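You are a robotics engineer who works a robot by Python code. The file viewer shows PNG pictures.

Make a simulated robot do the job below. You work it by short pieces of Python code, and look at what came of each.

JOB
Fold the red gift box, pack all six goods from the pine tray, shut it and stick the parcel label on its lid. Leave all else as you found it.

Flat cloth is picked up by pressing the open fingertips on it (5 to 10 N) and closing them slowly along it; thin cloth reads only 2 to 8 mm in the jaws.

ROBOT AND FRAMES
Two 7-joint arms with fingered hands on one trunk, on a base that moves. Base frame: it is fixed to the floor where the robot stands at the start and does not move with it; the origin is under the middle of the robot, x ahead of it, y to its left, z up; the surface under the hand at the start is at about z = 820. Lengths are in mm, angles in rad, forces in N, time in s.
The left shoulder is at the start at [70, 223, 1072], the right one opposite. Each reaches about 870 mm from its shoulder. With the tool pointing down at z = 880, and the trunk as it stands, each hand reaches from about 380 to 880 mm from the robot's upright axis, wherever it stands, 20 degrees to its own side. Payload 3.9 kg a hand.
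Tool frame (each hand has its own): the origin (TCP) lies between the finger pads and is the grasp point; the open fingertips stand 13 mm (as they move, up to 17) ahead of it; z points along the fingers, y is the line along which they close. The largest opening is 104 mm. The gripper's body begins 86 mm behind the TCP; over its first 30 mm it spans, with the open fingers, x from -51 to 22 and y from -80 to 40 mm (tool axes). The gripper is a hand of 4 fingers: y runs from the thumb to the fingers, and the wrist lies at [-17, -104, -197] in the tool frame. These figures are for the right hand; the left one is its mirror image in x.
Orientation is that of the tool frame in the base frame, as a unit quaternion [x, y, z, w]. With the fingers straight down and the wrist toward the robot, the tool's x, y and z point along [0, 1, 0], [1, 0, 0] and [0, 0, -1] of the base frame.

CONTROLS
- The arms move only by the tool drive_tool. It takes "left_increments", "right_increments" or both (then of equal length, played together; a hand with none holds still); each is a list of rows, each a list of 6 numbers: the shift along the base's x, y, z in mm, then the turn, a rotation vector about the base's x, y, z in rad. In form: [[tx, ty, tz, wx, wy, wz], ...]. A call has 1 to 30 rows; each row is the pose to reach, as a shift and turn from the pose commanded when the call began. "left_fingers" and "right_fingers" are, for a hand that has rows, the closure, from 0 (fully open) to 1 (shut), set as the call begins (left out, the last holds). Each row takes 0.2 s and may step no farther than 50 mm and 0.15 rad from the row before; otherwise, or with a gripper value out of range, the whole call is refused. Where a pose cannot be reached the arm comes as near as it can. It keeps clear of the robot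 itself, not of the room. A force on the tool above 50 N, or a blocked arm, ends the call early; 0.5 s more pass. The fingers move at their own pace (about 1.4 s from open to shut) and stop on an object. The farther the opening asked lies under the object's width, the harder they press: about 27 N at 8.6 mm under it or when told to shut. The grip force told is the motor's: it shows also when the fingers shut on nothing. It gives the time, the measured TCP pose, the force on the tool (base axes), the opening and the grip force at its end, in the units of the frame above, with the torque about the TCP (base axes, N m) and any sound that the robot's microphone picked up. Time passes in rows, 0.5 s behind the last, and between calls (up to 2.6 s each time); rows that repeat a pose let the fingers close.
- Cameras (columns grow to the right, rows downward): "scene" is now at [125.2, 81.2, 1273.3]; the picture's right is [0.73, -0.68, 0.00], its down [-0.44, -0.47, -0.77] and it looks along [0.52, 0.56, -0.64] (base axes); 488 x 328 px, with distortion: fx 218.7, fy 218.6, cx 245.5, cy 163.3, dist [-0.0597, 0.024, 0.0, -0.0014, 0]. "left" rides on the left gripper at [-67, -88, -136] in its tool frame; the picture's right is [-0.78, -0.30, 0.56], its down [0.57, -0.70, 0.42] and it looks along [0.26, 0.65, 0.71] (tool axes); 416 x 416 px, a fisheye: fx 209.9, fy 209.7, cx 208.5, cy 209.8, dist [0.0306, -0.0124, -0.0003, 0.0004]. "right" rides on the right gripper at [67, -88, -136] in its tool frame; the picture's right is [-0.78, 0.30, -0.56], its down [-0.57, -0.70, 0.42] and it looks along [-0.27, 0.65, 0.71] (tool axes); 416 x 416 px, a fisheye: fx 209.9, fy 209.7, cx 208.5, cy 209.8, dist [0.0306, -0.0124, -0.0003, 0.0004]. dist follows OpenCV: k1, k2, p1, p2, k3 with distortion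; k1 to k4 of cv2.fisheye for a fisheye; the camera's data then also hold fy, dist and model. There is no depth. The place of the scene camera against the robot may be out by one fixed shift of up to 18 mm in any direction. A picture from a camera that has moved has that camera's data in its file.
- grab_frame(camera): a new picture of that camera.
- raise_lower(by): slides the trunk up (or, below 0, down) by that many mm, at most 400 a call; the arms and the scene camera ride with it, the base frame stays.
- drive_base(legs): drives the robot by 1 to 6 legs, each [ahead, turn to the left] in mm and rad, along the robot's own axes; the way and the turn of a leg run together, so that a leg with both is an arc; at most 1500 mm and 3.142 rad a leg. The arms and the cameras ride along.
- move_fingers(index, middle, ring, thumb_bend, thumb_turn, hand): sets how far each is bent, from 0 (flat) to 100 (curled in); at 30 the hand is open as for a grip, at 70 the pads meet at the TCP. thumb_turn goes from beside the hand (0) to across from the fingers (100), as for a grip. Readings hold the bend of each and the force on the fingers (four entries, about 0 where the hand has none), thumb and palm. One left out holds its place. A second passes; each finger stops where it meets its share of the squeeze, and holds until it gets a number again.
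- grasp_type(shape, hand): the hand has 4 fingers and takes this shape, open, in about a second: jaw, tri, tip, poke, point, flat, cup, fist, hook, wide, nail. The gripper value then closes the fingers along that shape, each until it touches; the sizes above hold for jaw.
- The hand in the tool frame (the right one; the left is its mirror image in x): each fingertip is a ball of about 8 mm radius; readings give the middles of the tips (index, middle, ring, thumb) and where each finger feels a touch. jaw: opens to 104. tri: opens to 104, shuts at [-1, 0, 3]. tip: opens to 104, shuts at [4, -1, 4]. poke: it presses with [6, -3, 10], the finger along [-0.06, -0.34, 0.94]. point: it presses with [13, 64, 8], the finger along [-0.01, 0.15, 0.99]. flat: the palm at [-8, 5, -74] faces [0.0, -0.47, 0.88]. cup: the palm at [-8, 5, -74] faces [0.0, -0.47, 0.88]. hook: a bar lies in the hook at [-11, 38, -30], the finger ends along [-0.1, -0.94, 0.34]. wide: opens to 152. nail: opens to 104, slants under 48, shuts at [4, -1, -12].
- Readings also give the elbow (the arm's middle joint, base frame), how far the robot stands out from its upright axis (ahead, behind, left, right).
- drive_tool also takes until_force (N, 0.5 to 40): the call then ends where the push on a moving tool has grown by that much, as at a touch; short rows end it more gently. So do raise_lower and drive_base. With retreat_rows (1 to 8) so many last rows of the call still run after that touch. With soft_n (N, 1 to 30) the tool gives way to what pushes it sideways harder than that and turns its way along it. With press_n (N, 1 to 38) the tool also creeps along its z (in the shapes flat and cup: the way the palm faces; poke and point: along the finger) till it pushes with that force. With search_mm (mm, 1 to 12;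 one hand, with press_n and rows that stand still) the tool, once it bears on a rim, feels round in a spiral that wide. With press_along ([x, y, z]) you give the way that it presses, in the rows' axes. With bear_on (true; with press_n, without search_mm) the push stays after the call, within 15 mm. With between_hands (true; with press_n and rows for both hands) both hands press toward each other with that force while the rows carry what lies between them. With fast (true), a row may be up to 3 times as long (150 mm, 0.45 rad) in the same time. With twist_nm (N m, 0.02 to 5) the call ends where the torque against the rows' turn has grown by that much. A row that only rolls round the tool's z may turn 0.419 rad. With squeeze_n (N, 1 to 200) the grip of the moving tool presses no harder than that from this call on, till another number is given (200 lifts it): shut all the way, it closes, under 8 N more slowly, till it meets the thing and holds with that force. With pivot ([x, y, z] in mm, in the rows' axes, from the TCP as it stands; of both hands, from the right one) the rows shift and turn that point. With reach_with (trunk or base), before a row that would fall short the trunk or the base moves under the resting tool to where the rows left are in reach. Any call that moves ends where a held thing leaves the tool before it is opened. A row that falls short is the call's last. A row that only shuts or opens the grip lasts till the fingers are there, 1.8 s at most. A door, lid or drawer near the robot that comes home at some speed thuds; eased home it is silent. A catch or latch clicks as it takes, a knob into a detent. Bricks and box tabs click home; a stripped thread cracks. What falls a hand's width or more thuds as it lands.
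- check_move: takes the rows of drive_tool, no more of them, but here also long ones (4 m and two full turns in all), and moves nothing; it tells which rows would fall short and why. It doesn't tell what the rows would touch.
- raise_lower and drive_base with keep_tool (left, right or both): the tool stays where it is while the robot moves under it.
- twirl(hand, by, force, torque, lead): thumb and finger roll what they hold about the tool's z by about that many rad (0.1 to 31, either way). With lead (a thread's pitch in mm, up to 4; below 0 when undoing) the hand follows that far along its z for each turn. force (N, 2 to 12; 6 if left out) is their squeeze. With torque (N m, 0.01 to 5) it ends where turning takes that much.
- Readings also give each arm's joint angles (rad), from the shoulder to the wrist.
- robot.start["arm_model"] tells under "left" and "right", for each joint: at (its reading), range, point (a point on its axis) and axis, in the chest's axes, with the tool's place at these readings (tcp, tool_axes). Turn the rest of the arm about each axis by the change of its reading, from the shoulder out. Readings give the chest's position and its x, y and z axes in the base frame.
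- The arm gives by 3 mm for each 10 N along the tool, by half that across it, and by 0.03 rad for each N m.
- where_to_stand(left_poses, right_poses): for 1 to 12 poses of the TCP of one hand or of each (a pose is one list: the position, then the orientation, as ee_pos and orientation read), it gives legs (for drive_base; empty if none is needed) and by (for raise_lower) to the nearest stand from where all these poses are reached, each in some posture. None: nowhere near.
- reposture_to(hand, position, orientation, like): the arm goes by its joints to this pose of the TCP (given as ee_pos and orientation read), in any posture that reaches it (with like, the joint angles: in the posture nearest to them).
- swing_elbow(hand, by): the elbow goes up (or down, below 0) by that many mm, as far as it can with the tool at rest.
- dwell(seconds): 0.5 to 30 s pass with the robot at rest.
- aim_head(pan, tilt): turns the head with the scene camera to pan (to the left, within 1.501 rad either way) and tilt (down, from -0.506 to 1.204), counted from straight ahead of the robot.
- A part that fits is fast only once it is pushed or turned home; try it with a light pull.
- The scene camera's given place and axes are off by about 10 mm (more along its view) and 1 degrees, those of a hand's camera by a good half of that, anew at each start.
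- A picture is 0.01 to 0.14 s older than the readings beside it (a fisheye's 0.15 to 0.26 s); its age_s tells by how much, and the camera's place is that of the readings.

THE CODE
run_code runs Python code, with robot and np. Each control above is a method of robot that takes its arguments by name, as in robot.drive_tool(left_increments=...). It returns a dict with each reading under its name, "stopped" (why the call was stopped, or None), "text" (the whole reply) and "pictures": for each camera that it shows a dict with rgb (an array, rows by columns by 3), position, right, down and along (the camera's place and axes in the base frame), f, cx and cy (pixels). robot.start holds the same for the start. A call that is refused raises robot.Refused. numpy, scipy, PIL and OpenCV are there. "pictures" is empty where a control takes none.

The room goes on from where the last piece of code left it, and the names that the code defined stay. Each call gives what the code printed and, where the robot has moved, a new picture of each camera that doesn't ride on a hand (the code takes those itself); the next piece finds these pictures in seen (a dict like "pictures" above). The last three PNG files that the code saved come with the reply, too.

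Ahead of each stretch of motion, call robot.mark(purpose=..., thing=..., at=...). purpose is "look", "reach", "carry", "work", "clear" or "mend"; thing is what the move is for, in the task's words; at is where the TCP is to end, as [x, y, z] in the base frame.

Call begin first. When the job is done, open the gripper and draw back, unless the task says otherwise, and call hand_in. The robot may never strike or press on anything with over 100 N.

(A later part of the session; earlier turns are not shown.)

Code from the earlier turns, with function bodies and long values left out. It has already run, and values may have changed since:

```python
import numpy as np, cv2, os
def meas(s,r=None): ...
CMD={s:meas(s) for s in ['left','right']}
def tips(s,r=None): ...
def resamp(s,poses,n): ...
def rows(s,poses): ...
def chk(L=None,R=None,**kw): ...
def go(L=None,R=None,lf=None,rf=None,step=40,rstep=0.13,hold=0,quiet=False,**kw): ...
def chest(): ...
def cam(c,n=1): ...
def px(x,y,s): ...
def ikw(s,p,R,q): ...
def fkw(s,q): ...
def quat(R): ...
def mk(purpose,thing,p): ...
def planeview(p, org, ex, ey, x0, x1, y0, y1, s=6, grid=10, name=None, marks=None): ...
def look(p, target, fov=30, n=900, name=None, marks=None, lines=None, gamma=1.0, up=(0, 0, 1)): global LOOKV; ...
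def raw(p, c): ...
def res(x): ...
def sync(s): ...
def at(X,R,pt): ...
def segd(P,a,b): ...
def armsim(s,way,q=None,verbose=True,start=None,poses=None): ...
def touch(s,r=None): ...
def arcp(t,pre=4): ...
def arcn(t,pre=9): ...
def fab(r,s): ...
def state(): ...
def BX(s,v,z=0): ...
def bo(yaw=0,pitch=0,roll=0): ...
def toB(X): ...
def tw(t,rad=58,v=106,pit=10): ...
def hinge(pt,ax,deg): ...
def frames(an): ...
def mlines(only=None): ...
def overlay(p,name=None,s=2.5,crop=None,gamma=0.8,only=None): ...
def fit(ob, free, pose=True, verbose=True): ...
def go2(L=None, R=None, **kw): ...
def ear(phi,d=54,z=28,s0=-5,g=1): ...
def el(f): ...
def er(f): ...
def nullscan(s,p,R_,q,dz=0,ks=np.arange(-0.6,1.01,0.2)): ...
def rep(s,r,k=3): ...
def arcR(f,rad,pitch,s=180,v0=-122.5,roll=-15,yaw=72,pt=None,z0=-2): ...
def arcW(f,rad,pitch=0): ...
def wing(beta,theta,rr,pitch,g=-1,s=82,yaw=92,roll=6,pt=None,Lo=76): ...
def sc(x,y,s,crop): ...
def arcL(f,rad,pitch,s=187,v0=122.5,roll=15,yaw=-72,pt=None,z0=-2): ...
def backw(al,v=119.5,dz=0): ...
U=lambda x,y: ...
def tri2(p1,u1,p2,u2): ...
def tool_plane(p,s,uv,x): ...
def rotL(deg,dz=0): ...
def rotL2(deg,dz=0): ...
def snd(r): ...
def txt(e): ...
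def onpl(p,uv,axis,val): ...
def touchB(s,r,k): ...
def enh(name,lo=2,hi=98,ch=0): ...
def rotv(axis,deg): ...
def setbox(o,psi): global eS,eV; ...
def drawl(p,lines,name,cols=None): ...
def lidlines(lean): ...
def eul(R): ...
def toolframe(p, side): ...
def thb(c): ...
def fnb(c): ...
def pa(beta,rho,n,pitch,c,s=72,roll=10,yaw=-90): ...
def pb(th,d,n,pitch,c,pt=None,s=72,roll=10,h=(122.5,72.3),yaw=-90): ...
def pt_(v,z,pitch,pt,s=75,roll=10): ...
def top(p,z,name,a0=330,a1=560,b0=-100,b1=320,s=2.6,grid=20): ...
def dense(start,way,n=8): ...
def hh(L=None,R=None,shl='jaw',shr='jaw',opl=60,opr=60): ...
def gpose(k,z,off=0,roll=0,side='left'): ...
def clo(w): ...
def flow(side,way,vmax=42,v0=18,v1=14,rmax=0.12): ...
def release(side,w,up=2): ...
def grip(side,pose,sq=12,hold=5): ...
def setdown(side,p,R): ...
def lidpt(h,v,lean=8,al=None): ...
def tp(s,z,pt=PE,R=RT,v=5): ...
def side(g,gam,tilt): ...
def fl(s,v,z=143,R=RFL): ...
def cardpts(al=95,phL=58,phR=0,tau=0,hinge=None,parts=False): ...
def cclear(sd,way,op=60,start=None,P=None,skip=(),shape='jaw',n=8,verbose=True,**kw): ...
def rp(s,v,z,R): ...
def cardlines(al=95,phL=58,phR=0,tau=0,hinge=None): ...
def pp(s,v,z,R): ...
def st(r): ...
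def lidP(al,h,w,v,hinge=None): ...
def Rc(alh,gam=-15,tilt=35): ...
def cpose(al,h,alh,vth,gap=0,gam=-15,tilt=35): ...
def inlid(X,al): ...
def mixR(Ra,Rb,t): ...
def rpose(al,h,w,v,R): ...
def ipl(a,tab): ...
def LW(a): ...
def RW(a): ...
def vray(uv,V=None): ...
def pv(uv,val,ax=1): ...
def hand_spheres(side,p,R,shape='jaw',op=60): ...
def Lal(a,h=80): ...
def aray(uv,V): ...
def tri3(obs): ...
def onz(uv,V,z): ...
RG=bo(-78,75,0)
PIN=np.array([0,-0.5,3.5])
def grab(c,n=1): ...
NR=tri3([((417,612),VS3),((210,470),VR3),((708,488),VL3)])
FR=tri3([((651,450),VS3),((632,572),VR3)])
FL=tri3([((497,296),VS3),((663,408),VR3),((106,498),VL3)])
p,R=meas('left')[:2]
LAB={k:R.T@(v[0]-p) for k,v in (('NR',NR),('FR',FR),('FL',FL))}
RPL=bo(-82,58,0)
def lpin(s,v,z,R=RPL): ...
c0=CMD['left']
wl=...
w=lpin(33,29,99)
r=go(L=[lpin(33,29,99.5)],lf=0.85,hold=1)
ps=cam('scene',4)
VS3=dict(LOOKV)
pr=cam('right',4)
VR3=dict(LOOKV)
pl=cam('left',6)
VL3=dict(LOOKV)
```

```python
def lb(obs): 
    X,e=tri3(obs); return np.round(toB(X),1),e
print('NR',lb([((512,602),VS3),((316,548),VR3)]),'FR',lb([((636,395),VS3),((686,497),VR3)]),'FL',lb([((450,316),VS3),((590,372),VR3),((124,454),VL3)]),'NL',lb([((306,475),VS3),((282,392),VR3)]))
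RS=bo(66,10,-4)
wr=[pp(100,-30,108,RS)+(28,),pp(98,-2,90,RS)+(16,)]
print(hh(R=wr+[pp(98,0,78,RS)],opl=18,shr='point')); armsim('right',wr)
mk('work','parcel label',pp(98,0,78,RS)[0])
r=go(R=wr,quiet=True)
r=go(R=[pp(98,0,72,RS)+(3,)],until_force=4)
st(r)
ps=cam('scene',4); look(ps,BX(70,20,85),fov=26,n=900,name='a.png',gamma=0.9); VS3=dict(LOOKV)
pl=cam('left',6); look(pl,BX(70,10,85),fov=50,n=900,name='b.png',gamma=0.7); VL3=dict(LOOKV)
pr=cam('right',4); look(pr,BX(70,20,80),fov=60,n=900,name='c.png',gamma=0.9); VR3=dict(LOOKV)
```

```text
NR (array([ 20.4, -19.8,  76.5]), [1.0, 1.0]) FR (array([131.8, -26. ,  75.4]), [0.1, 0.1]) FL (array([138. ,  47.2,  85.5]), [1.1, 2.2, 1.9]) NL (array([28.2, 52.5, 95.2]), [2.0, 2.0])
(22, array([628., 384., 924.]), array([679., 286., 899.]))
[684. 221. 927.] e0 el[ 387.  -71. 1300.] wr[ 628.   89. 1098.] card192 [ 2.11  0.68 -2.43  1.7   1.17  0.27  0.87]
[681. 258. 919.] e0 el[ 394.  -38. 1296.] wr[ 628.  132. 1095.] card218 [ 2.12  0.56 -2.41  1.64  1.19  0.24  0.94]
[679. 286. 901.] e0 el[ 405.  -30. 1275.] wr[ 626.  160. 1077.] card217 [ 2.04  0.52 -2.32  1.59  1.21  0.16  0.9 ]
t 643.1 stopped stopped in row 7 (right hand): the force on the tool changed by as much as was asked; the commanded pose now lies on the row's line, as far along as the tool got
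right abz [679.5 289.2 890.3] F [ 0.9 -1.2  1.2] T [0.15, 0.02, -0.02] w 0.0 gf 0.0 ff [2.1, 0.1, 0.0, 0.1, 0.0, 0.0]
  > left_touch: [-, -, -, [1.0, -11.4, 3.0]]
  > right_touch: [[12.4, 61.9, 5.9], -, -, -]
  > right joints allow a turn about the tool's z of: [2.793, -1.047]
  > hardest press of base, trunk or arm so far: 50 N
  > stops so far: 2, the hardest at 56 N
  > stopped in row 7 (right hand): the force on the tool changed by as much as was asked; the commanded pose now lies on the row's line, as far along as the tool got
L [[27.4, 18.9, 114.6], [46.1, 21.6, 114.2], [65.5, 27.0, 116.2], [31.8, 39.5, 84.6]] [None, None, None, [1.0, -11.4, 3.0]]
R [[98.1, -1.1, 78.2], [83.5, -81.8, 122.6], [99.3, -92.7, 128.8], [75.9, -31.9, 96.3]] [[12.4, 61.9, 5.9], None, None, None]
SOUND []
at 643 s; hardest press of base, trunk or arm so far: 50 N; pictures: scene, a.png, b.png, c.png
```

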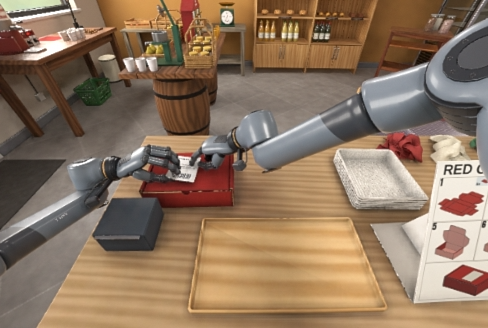

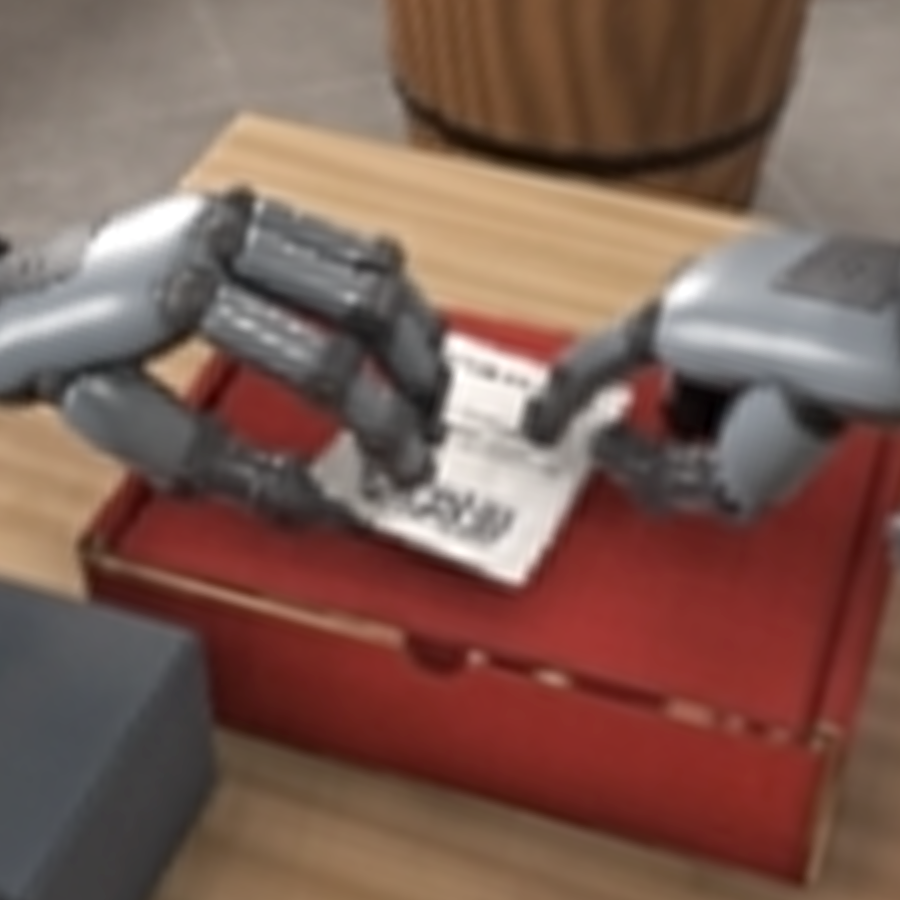

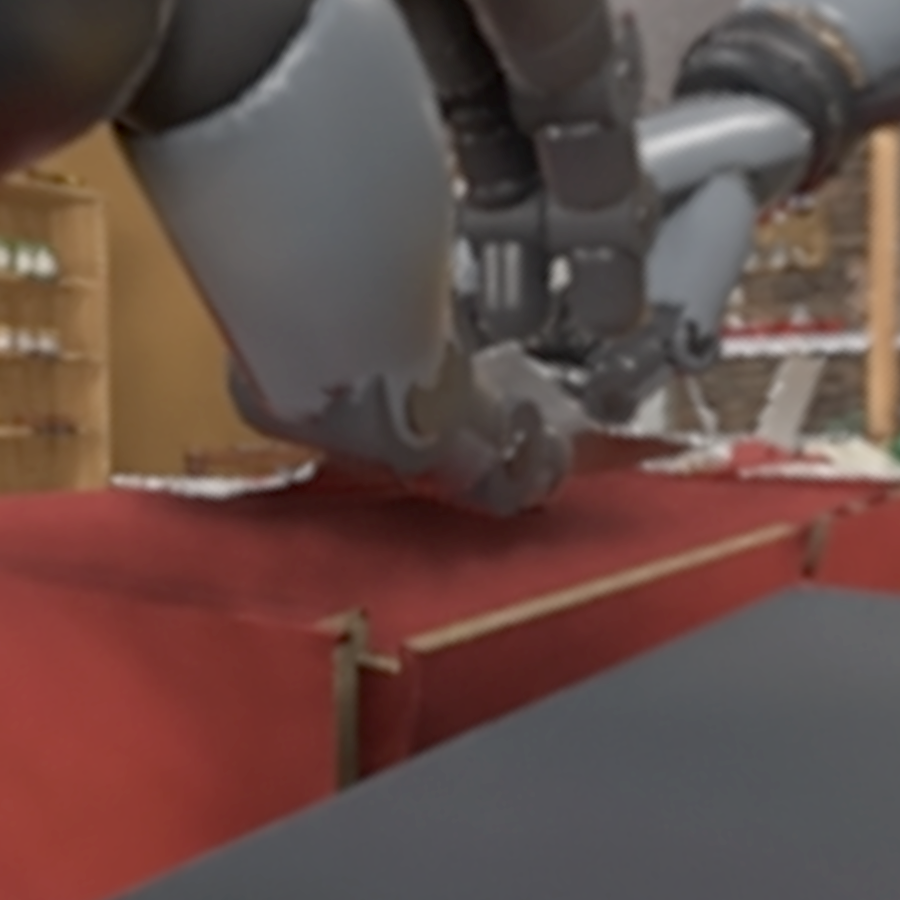

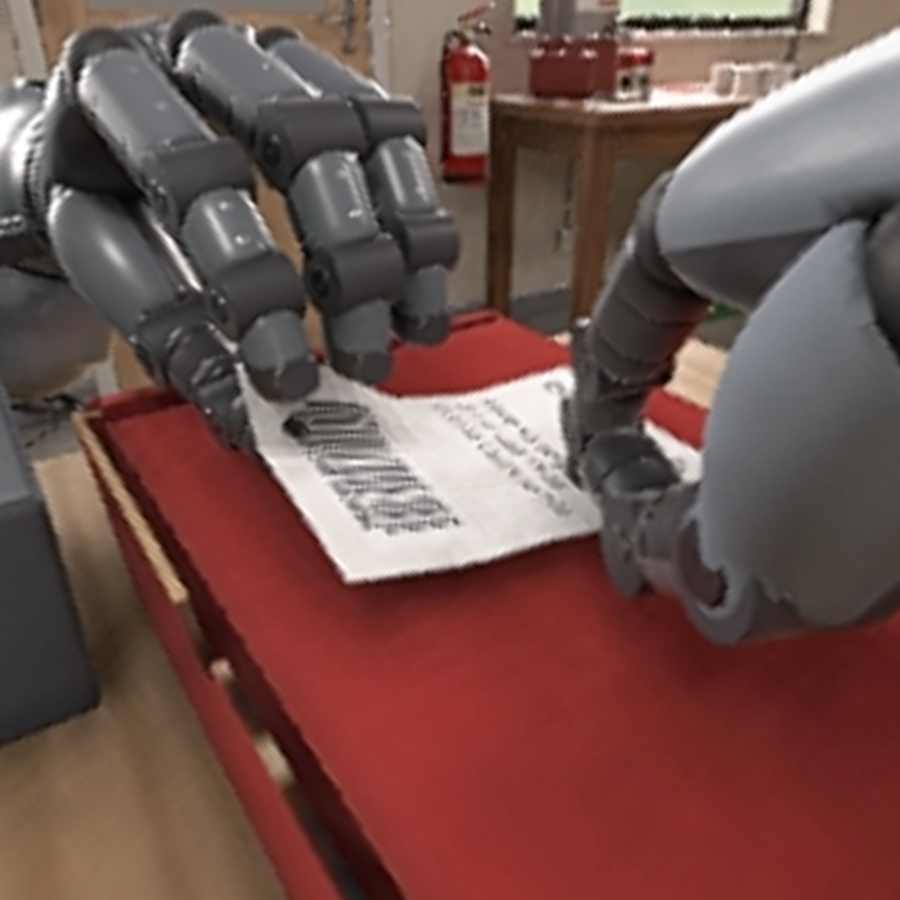

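```python
sync('right')
c0=CMD['left']
wl=[(c0[0]+np.array([-18,16,0]),c0[1],6),(c0[0]+np.array([-28,42,12]),c0[1],12)]
mk('clear','parcel label',wl[-1][0])
r=go(L=wl)
st(r)
ps=cam('scene',4); look(ps,BX(70,20,85),fov=26,n=900,name='a.png',gamma=0.9); VS3=dict(LOOKV)
pl=cam('left',6); look(pl,BX(70,20,80),fov=45,n=900,name='b.png',gamma=0.7); VL3=dict(LOOKV)
pr=cam('right',4); look(pr,BX(70,20,80),fov=60,n=900,name='c.png',gamma=0.9); VR3=dict(LOOKV)
```

```text
t 645.3 stopped None
left abz [600.8 427.3 937.7] F [ 0.8 -0.3 -0.1] T [0.02, 0.0, 0.0] w 17.2 gf 0.1 ff [0.1, 0.0, 0.1, 0.0, 0.0, 0.0]
  > right_touch: [[13.2, 61.4, 5.6], -, -, -]
  > left joints allow a turn about the tool's z of: [4.712, -1.745]
  > hardest press of base, trunk or arm so far: 50 N
  > stops so far: 2, the hardest at 56 N
L [[-1.0, 62.0, 126.9], [17.7, 64.7, 126.5], [37.2, 70.2, 128.5], [4.8, 80.9, 99.4]] None
R [[98.0, -1.2, 77.8], [83.4, -81.8, 122.2], [99.2, -92.7, 128.4], [75.8, -32.0, 95.9]] [[13.2, 61.4, 5.6], None, None, None]
SOUND []
at 645 s; hardest press of base, trunk or arm so far: 50 N; pictures: scene, a.png, b.png, c.png
```

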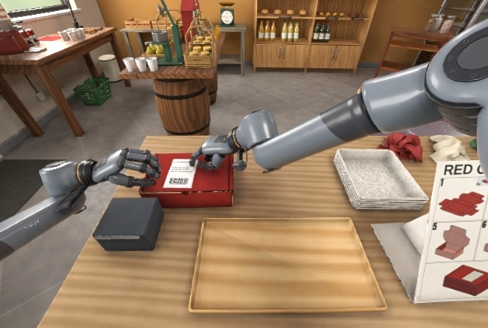

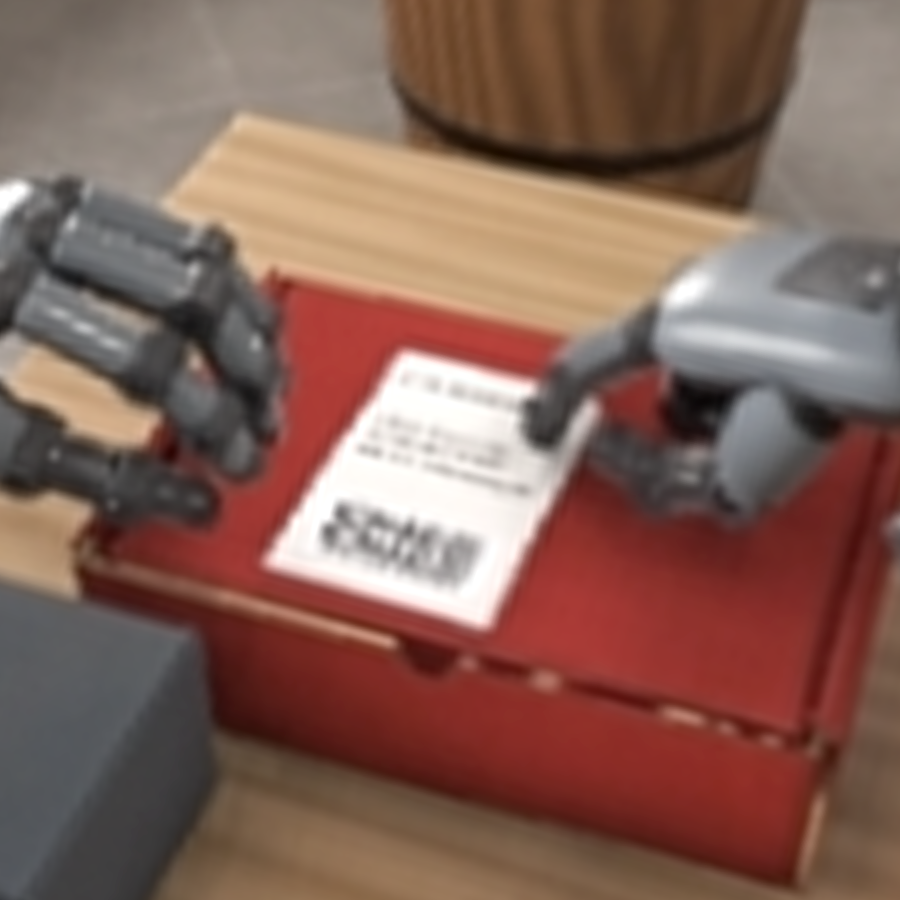

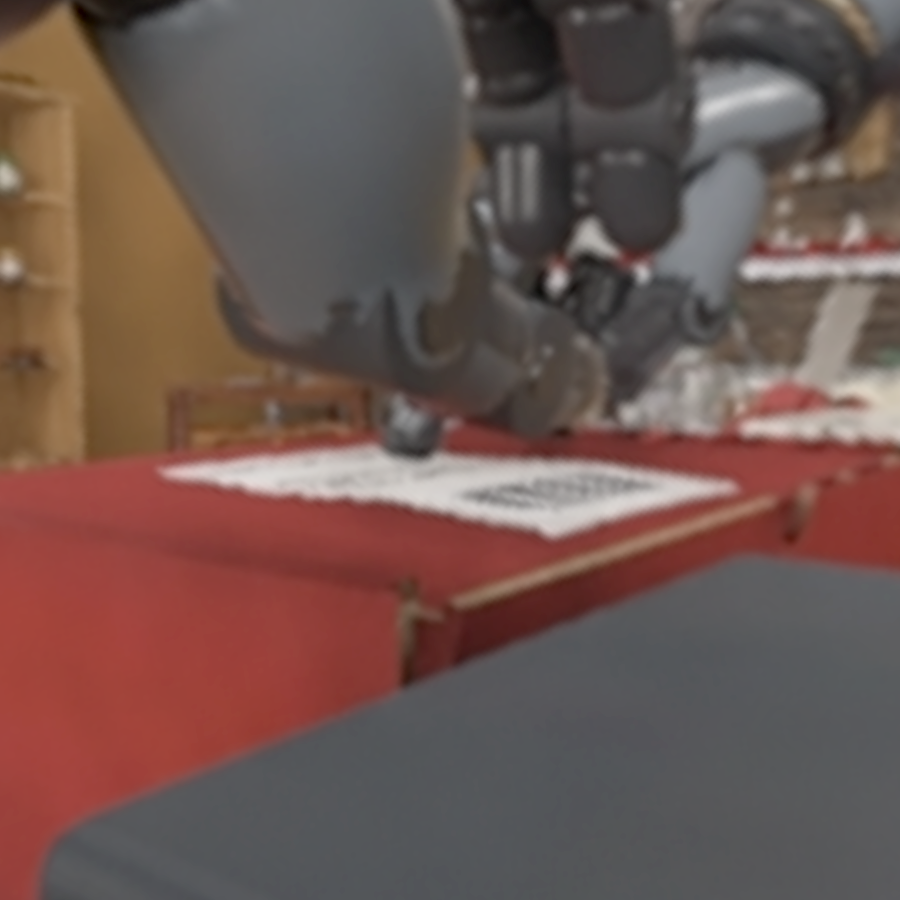

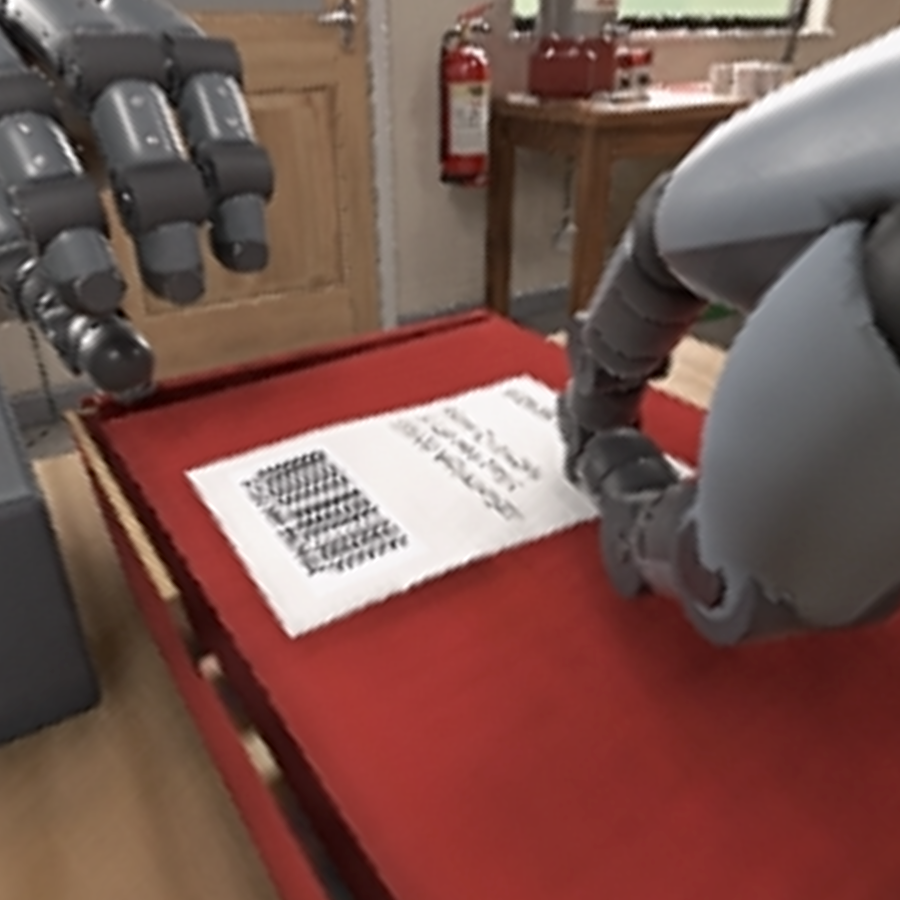

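```python
print('NR',lb([((492,630),VS3),((292,638),VR3),((742,487),VL3)]),'NL',lb([((262,563),VS3),((186,472),VR3),((553,540),VL3)]),'FL',lb([((402,348),VS3),((528,376),VR3),((158,471),VL3)]))
RU=bo(-87,-4,0)
FT=np.array([11.,8,4])
def lw(s,v,z,R=RU): return (at(BX(s,v,z),R,FT),R)
wl=[(CMD['left'][0]+np.array([15,0,22]),mixR(RPL,RU,0.5)),lw(42,52,110)]
print(hh(L=wl+[lw(42,50,80)],opl=8,shr='point')); armsim('left',wl+[lw(42,-15,80),lw(99,-15,80),lw(99,50,80)]); print(chk(L=wl+[lw(42,-15,80),lw(99,-15,80),lw(99,50,80)])['text'][:30])
mk('work','parcel label',pp(98,0,72,RS)[0])
c=CMD['right']
r=go(R=[(c[0]+np.array([0,0,-14]),c[1],2)],until_force=10)
st(r)
pl=cam('left',6); look(pl,BX(70,20,80),fov=45,n=900,name='b.png',gamma=0.7); VL3=dict(LOOKV)
pr=cam('right',4); look(pr,BX(70,20,80),fov=60,n=900,name='c.png',gamma=0.9); VR3=dict(LOOKV)
```

```text
NR (array([ 11.2, -15.8,  71.5]), [1.2, 0.4, 1.0]) NL (array([13. , 63.1, 70.5]), [0.7, 0.1, 0.8]) FL (array([127.5,  60.7,  74.3]), [0.4, 0.8, 0.4])
(20, array([626., 410., 907.]), array([680., 289., 890.]))
[608. 426. 947.] e0 el[ 258.  670. 1064.] wr[ 600.  636. 1022.] card659 [ 0.6   1.26 -0.83  1.34 -0.26  1.25  1.32]
[618. 423. 953.] e0 el[ 285.  666. 1112.] wr[ 620.  587. 1104.] card657 [ 0.87  1.32 -0.98  1.36 -0.61  1.22  1.58]
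[626. 412. 937.] e0 el[ 325.  640. 1140.] wr[ 639.  503. 1140.] card656 [ 1.14  1.24 -1.15  1.35 -0.99  1.28  1.85]
[655. 345. 907.] e0 el[ 366.  599. 1121.] wr[ 667.  436. 1110.] card613 [ 1.19  1.03 -1.21  1.23 -1.05  1.21  1.91]
[683. 409. 907.] e0 el[ 367.  598. 1119.] wr[ 696.  500. 1110.] card656 [ 1.19  1.02 -1.2   1.01 -1.    1.32  1.73]
every row is in reach
left fingertips at the last pose, as now bent (base frame): [[480.0, 618.0, 902.0], [496.0, 627.0, 902.0], [515.0, 634.0, 906.0], [473.0, 652.0, 906.0]]
every row is in reach
left fin
t 647.1 stopped stopped in row 7 (right hand): the force on the tool changed by as much as was asked; the commanded pose now lies on the row's line, as far along as the tool got
right abz [681.7 289.  888.8] F [-0.1 -0.4  5.5] T [0.3, 0.08, 0.03] w 95.8 gf 0.1 ff [5.5, 0.0, 0.0, 0.1, 0.0, 0.0]
  > right_touch: [[13.2, 61.0, 6.2], -, -, -]
  > right joints allow a turn about the tool's z of: [2.793, -1.047]
  > hardest press of base, trunk or arm so far: 50 N
  > stops so far: 2, the hardest at 56 N
  > stopped in row 7 (right hand): the force on the tool changed by as much as was asked; the commanded pose now lies on the row's line, as far along as the tool got
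L [[-0.9, 63.6, 125.6], [17.8, 66.3, 125.2], [37.3, 71.7, 127.2], [4.8, 82.6, 98.1]] None
R [[98.6, -3.8, 77.6], [85.6, -82.7, 120.8], [101.4, -93.6, 126.9], [77.8, -32.6, 95.1]] [[13.2, 61.0, 6.2], None, None, None]
SOUND []
at 647 s; hardest press of base, trunk or arm so far: 50 N; pictures: scene, b.png, c.png
```

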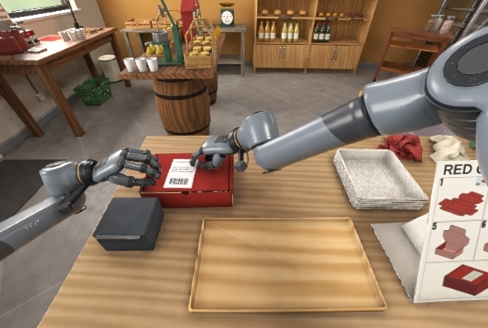

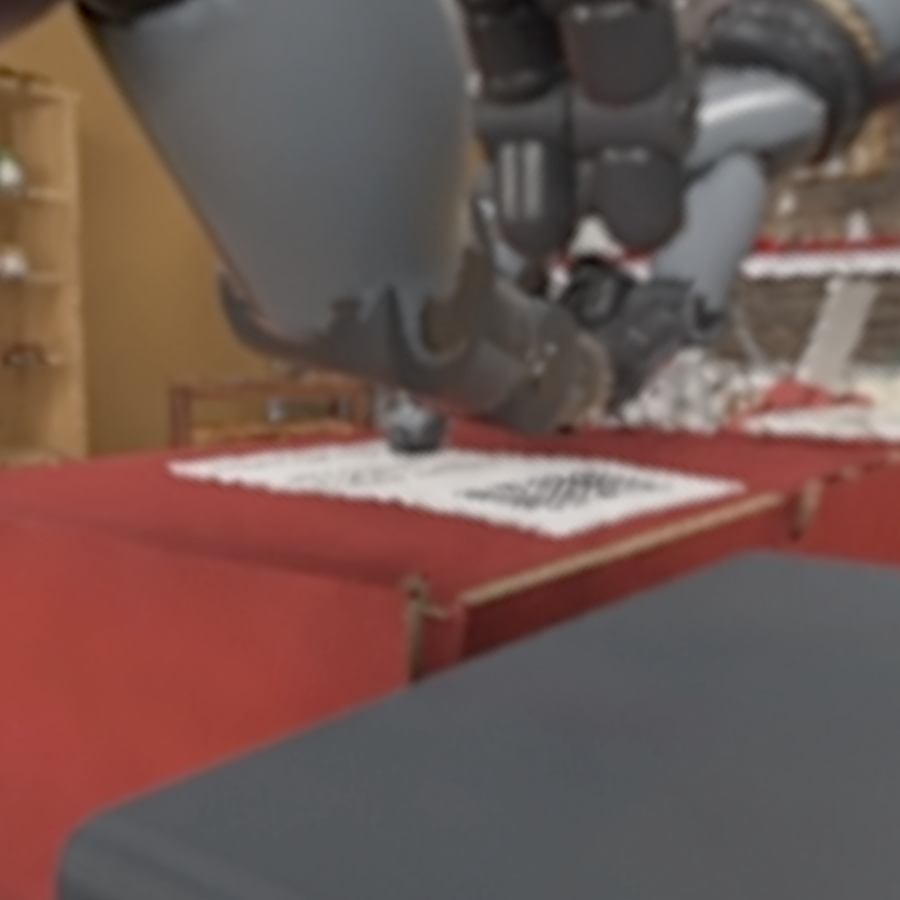

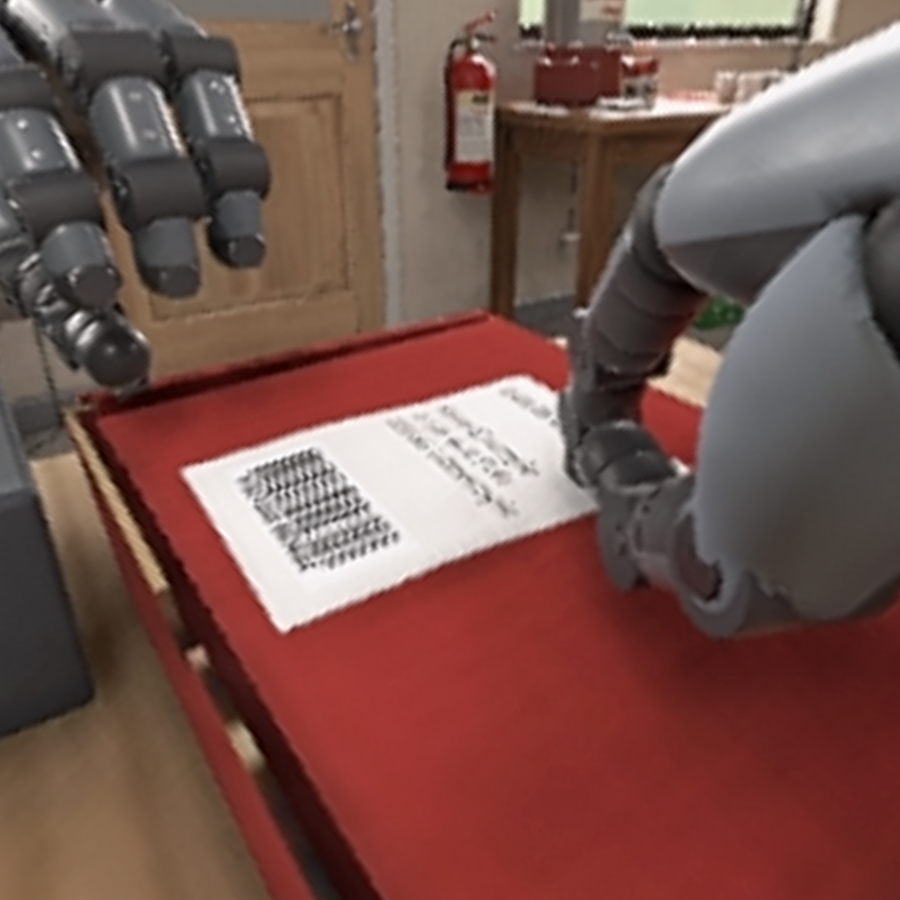

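```python
sync('right')
wr=[pp(98,-8,104,RS)+(14,),pp(92,-92,104,RS)+(30,),pp(92,-95,84,RS)+(12,)]
wl=[(CMD['left'][0]+np.array([18,-4,22]),mixR(RPL,RU,0.45)),lw(85,25,125,mixR(RPL,RU,0.85)),lw(98,-5,104),lw(98,-7,88)]
WL=list(flow('left',wl,vmax=30,v0=12,v1=8))
print(len(WL),hh(L=wl,R=wr,opl=8,shr='point'))
_s=dict(CMD); CMD['right']=wr[-1][:2]; CMD['left']=wl[-1]
print(hh(L=[lw(98,-8,80),lw(98,55,80),lw(41,55,80),lw(41,-9,80)],opl=36,shr='point')); CMD.update(_s)
mk('reach','parcel label',wl[-1][0])
r=go(L=WL,R=wr,lf=1.0,rstep=0.14)
st(r)
ps=cam('scene',4); look(ps,BX(70,0,85),fov=32,n=900,name='a.png',gamma=0.9); VS3=dict(LOOKV)
pl=cam('left',6); look(pl,BX(70,10,80),fov=65,n=900,name='b.png',gamma=0.8); VL3=dict(LOOKV)
pr=cam('right',4); look(pr,BX(70,10,80),fov=55,n=900,name='c.png',gamma=0.9); VR3=dict(LOOKV)
```

```text
12 (47, array([647., 401., 954.]), array([678., 268., 915.]))
(32, array([682., 351., 907.]), array([673., 193., 895.]))
t 649.9 stopped None
left abz [682.5 352.1 915.2] F [-0.3  0.4  0.7] T [0.03, -0.03, 0.04] w 0.2 gf 6.3 ff [0.0, 0.0, 0.1, 0.1, 0.0, 0.0]
right abz [671.4 193.6 891.9] F [ 0.8 -0.2  0.6] T [0.07, -0.01, 0.0] w 0.0 gf 0.1 ff [0.8, 0.0, 0.0, 0.0, 0.0, 0.0]
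  > right_touch: [[13.6, 62.2, 7.5], -, -, -]
  > left joints allow a turn about the tool's z of: [0.873, -0.873]
  > right joints allow a turn about the tool's z of: [2.967, -1.745]
  > hardest press of base, trunk or arm so far: 50 N
  > stops so far: 2, the hardest at 56 N
L [[80.1, -4.5, 88.8], [97.6, -2.6, 88.1], [117.3, -3.4, 92.8], [87.1, 6.5, 91.7]] None
R [[90.2, -96.6, 79.2], [76.5, -176.4, 124.5], [92.4, -187.2, 130.7], [68.7, -127.0, 97.4]] [[13.6, 62.2, 7.5], None, None, None]
SOUND []
at 650 s; hardest press of base, trunk or arm so far: 50 N; pictures: scene, a.png, b.png, c.png
```

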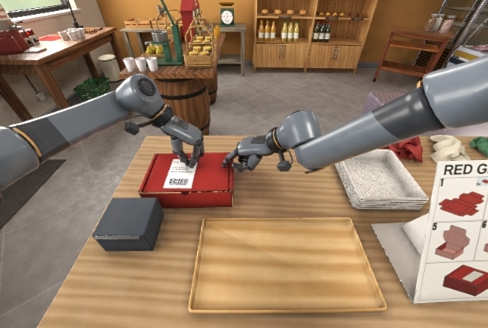

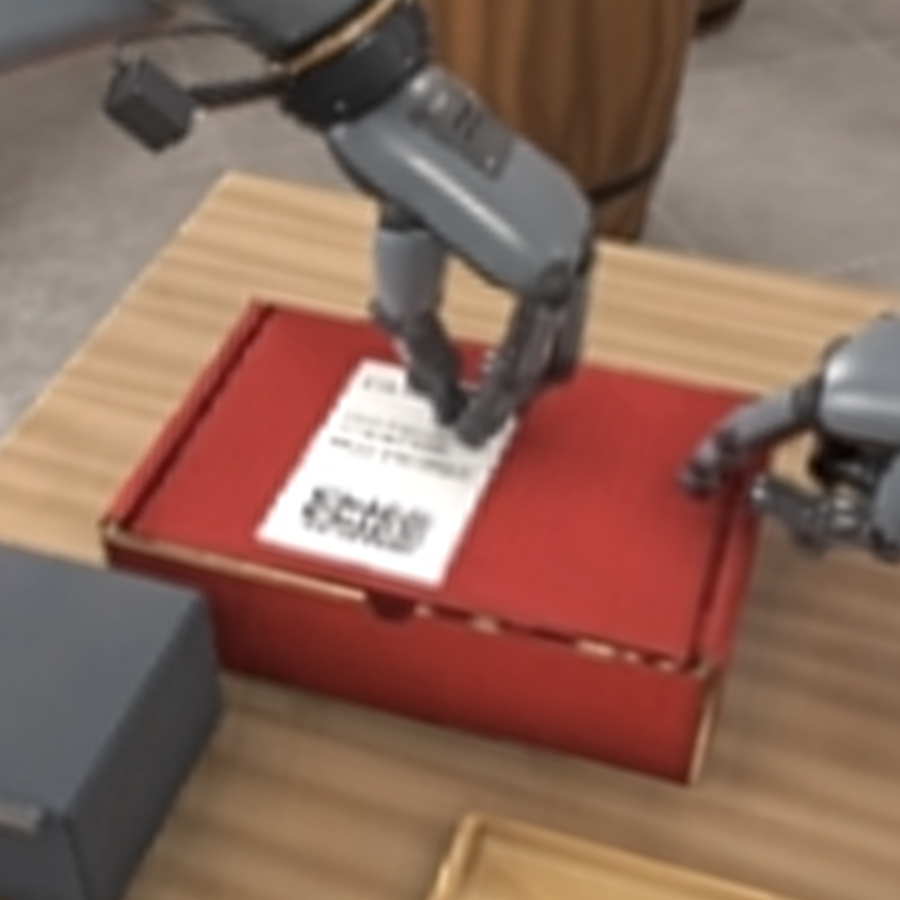

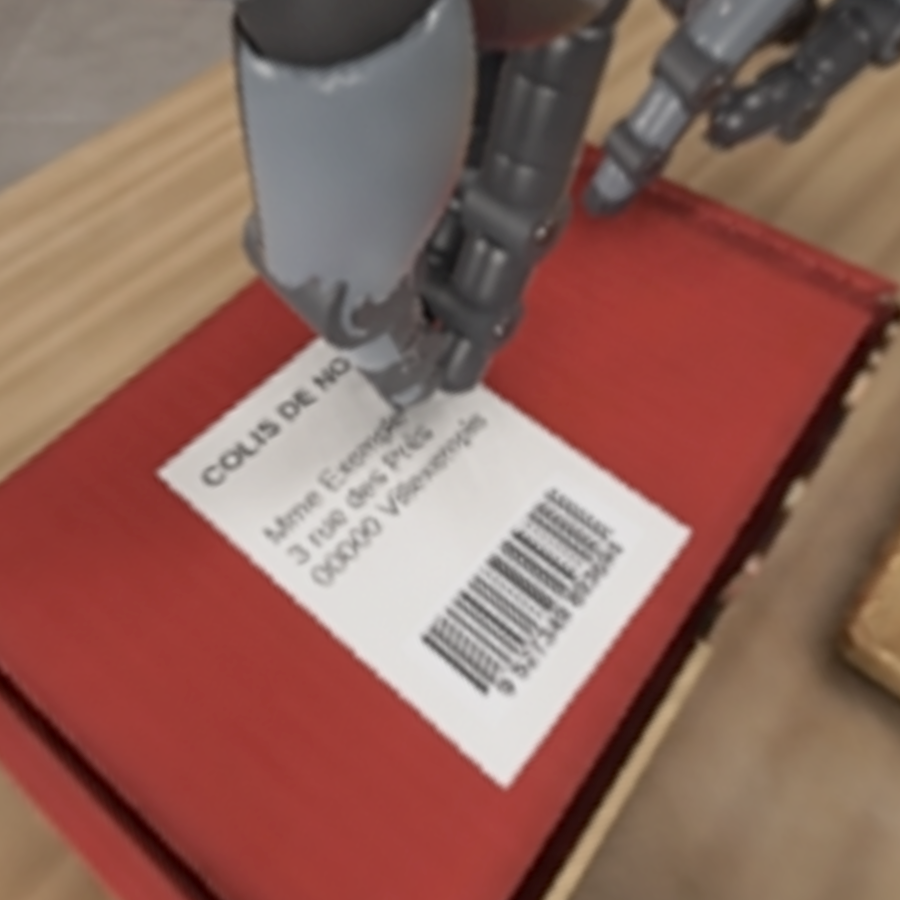

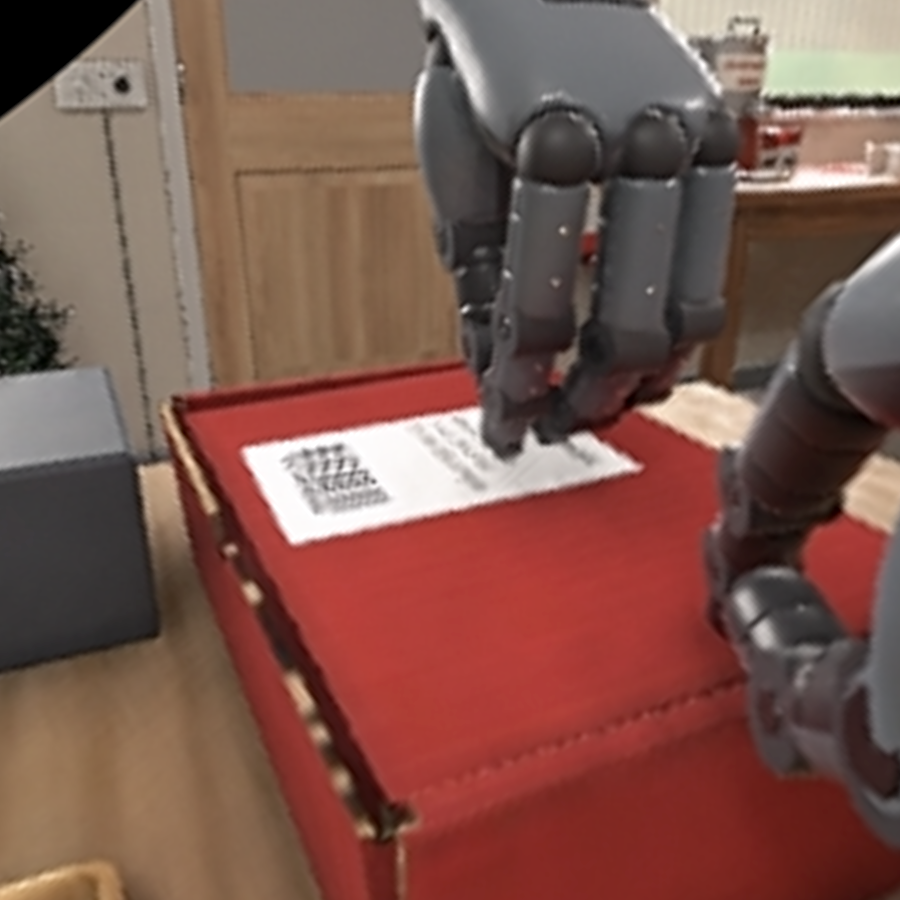

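```python
sync('right')
c=CMD['right']
mk('work','parcel label',lw(98,54,79)[0])
r=go(R=[c,c,c],press_n=11,press_along=[0,0,-1],bear_on=True,quiet=True); print(r['stopped'],r['right_ft_force'],np.round(toB(tips('right')[0]),1))
RU=bo(-87,-4,-5)
r=go(L=[lw(98,-9,79,RU)+(5,)],quiet=True); print(r['stopped'],r['left_ft_force'],r['left_finger forces'])
c=CMD['left']
r=go(L=[c,c,c,lw(98,-5,79,RU)+(4,),lw(98,51,79,RU)+(9,)],press_n=15,press_along=[0,0,-1])
st(r)
ps=cam('scene',4); look(ps,BX(70,0,85),fov=32,n=900,name='a.png',gamma=0.9); VS3=dict(LOOKV)
pl=cam('left',6); look(pl,BX(70,20,80),fov=65,n=900,name='b.png',gamma=0.8); VL3=dict(LOOKV)
pr=cam('right',4); look(pr,BX(70,10,80),fov=55,n=900,name='c.png',gamma=0.9); VR3=dict(LOOKV)
```

```text
None [1.1, -1.2, 6.3] [ 91.1 -96.7  75.6]
None [-0.5, -1.9, 2.0] [0.0, 3.7, 0.0, 0.0, 0.0, 0.1]
t 655.3 stopped None
left abz [683.9 406.6 905.7] F [-3.2 -5.  15. ] T [0.03, -0.18, -0.08] w 0.2 gf 5.9 ff [0.1, 10.7, 3.4, 0.0, 0.1, 0.1]
  > left_touch: [-, [14.3, -1.9, 8.2], [34.1, 1.3, 7.9], -]
  > right_still pressing with: 11
  > right_touch: [[12.8, 62.0, 5.0], -, -, -]
  > left joints allow a turn about the tool's z of: [0.524, -0.873]
  > hardest press of base, trunk or arm so far: 50 N
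  > stops so far: 2, the hardest at 56 N
L [[80.8, 50.6, 80.3], [98.6, 54.1, 80.5], [118.5, 53.0, 80.0], [87.5, 60.5, 80.5]] [None, [14.3, -1.9, 8.2], [34.1, 1.3, 7.9], None]
R [[90.0, -98.9, 76.8], [75.6, -179.0, 120.9], [91.3, -190.0, 127.0], [68.3, -129.0, 94.8]] [[12.8, 62.0, 5.0], None, None, None]
SOUND []
at 657 s; hardest press of base, trunk or arm so far: 50 N; pictures: scene, a.png, b.png, c.png
```

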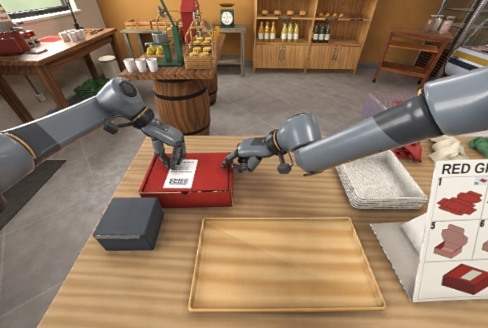

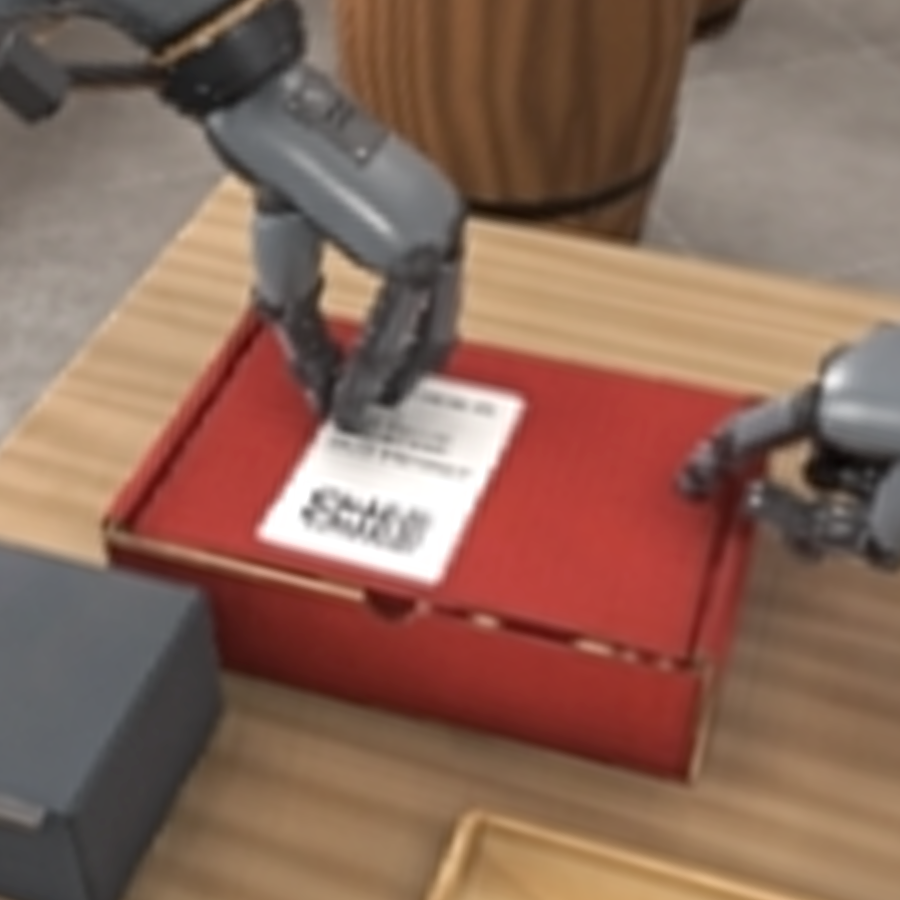

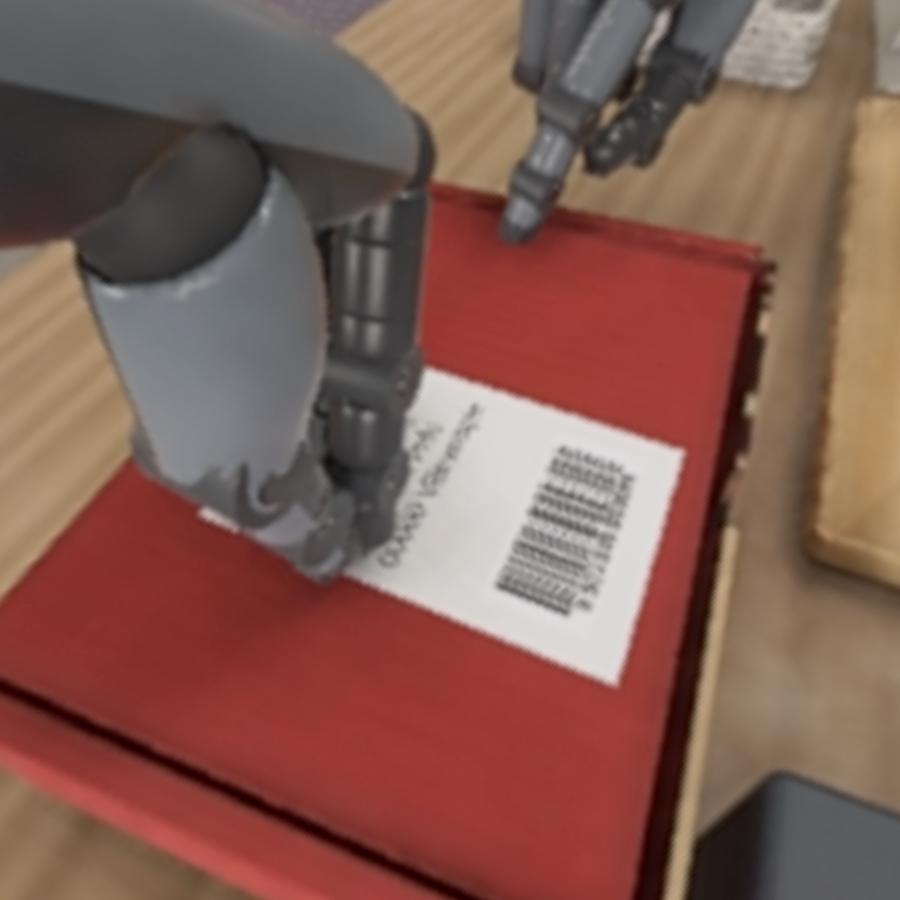

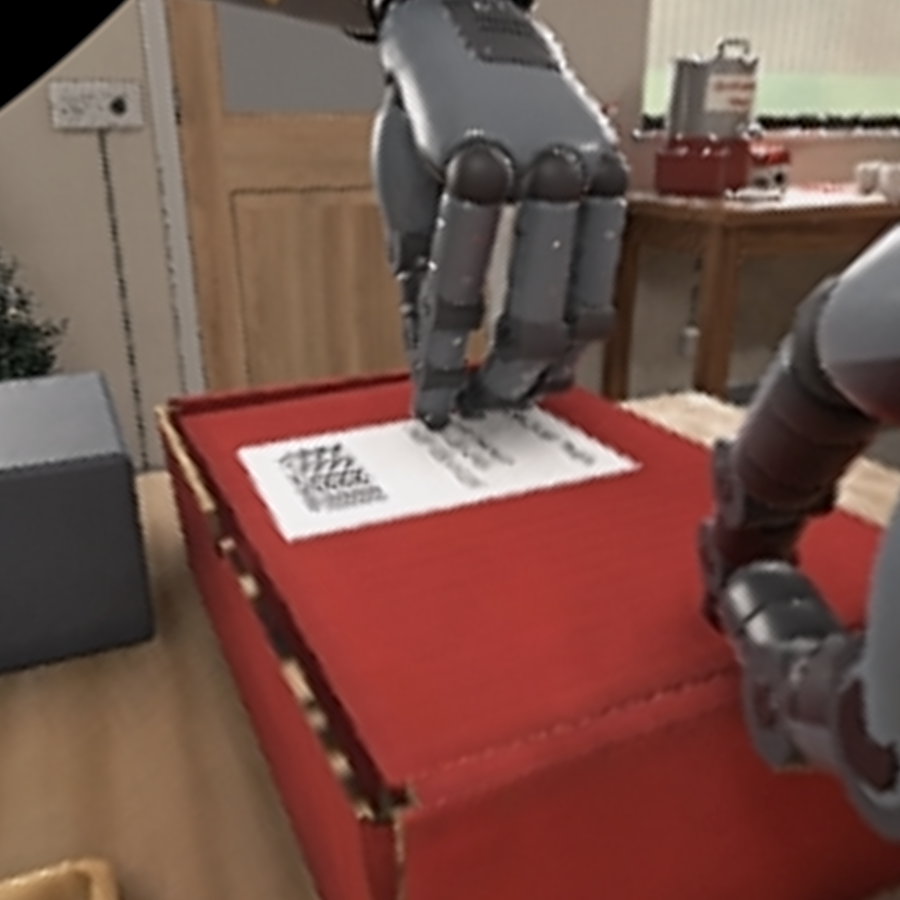

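```python
RU2=bo(-87,-4,6)
w=[lw(59,51,79,RU)+(11,),lw(59,-10,79,RU)+(11,),lw(37,-10,79,RU2)+(6,),lw(37,53,79,RU2)+(11,)]
print(hh(L=w,opl=36,shr='point'))
mk('work','parcel label',w[-1][0])
r=go(L=w,press_n=15,press_along=[0,0,-1])
st(r)
ps=cam('scene',4); look(ps,BX(70,0,85),fov=32,n=900,name='a.png',gamma=0.9); VS3=dict(LOOKV)
pl=cam('left',6); look(pl,BX(60,20,80),fov=65,n=900,name='b.png',gamma=0.8); VL3=dict(LOOKV)
pr=cam('right',4); look(pr,BX(70,10,80),fov=55,n=900,name='c.png',gamma=0.9); VR3=dict(LOOKV)
```

```text
(34, array([640., 350., 907.]), array([671., 192., 887.]))
t 661.3 stopped None
left abz [621.1 411.6 904.2] F [-0.1 -5.4 14. ] T [-0.08, 0.05, 0.02] w 0.2 gf 6.0 ff [14.8, 0.0, 0.0, 0.0, 0.0, 0.0]
  > left_touch: [[-6.9, 0.7, 6.9], -, -, -]
  > right_still pressing with: 11
  > right_touch: [[13.7, 62.7, 6.0], -, -, -]
  > left joints allow a turn about the tool's z of: [5.061, -0.873]
  > hardest press of base, trunk or arm so far: 50 N
  > stops so far: 2, the hardest at 56 N
L [[18.8, 58.8, 77.9], [37.4, 56.4, 79.0], [55.3, 56.2, 84.1], [27.9, 66.2, 80.2]] [[-6.9, 0.7, 6.9], None, None, None]
R [[89.7, -101.9, 76.3], [75.5, -181.8, 120.9], [91.2, -192.8, 127.0], [68.1, -131.9, 94.6]] [[13.7, 62.7, 6.0], None, None, None]
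SOUND []
at 661 s; hardest press of base, trunk or arm so far: 50 N; pictures: scene, a.png, b.png, c.png
```

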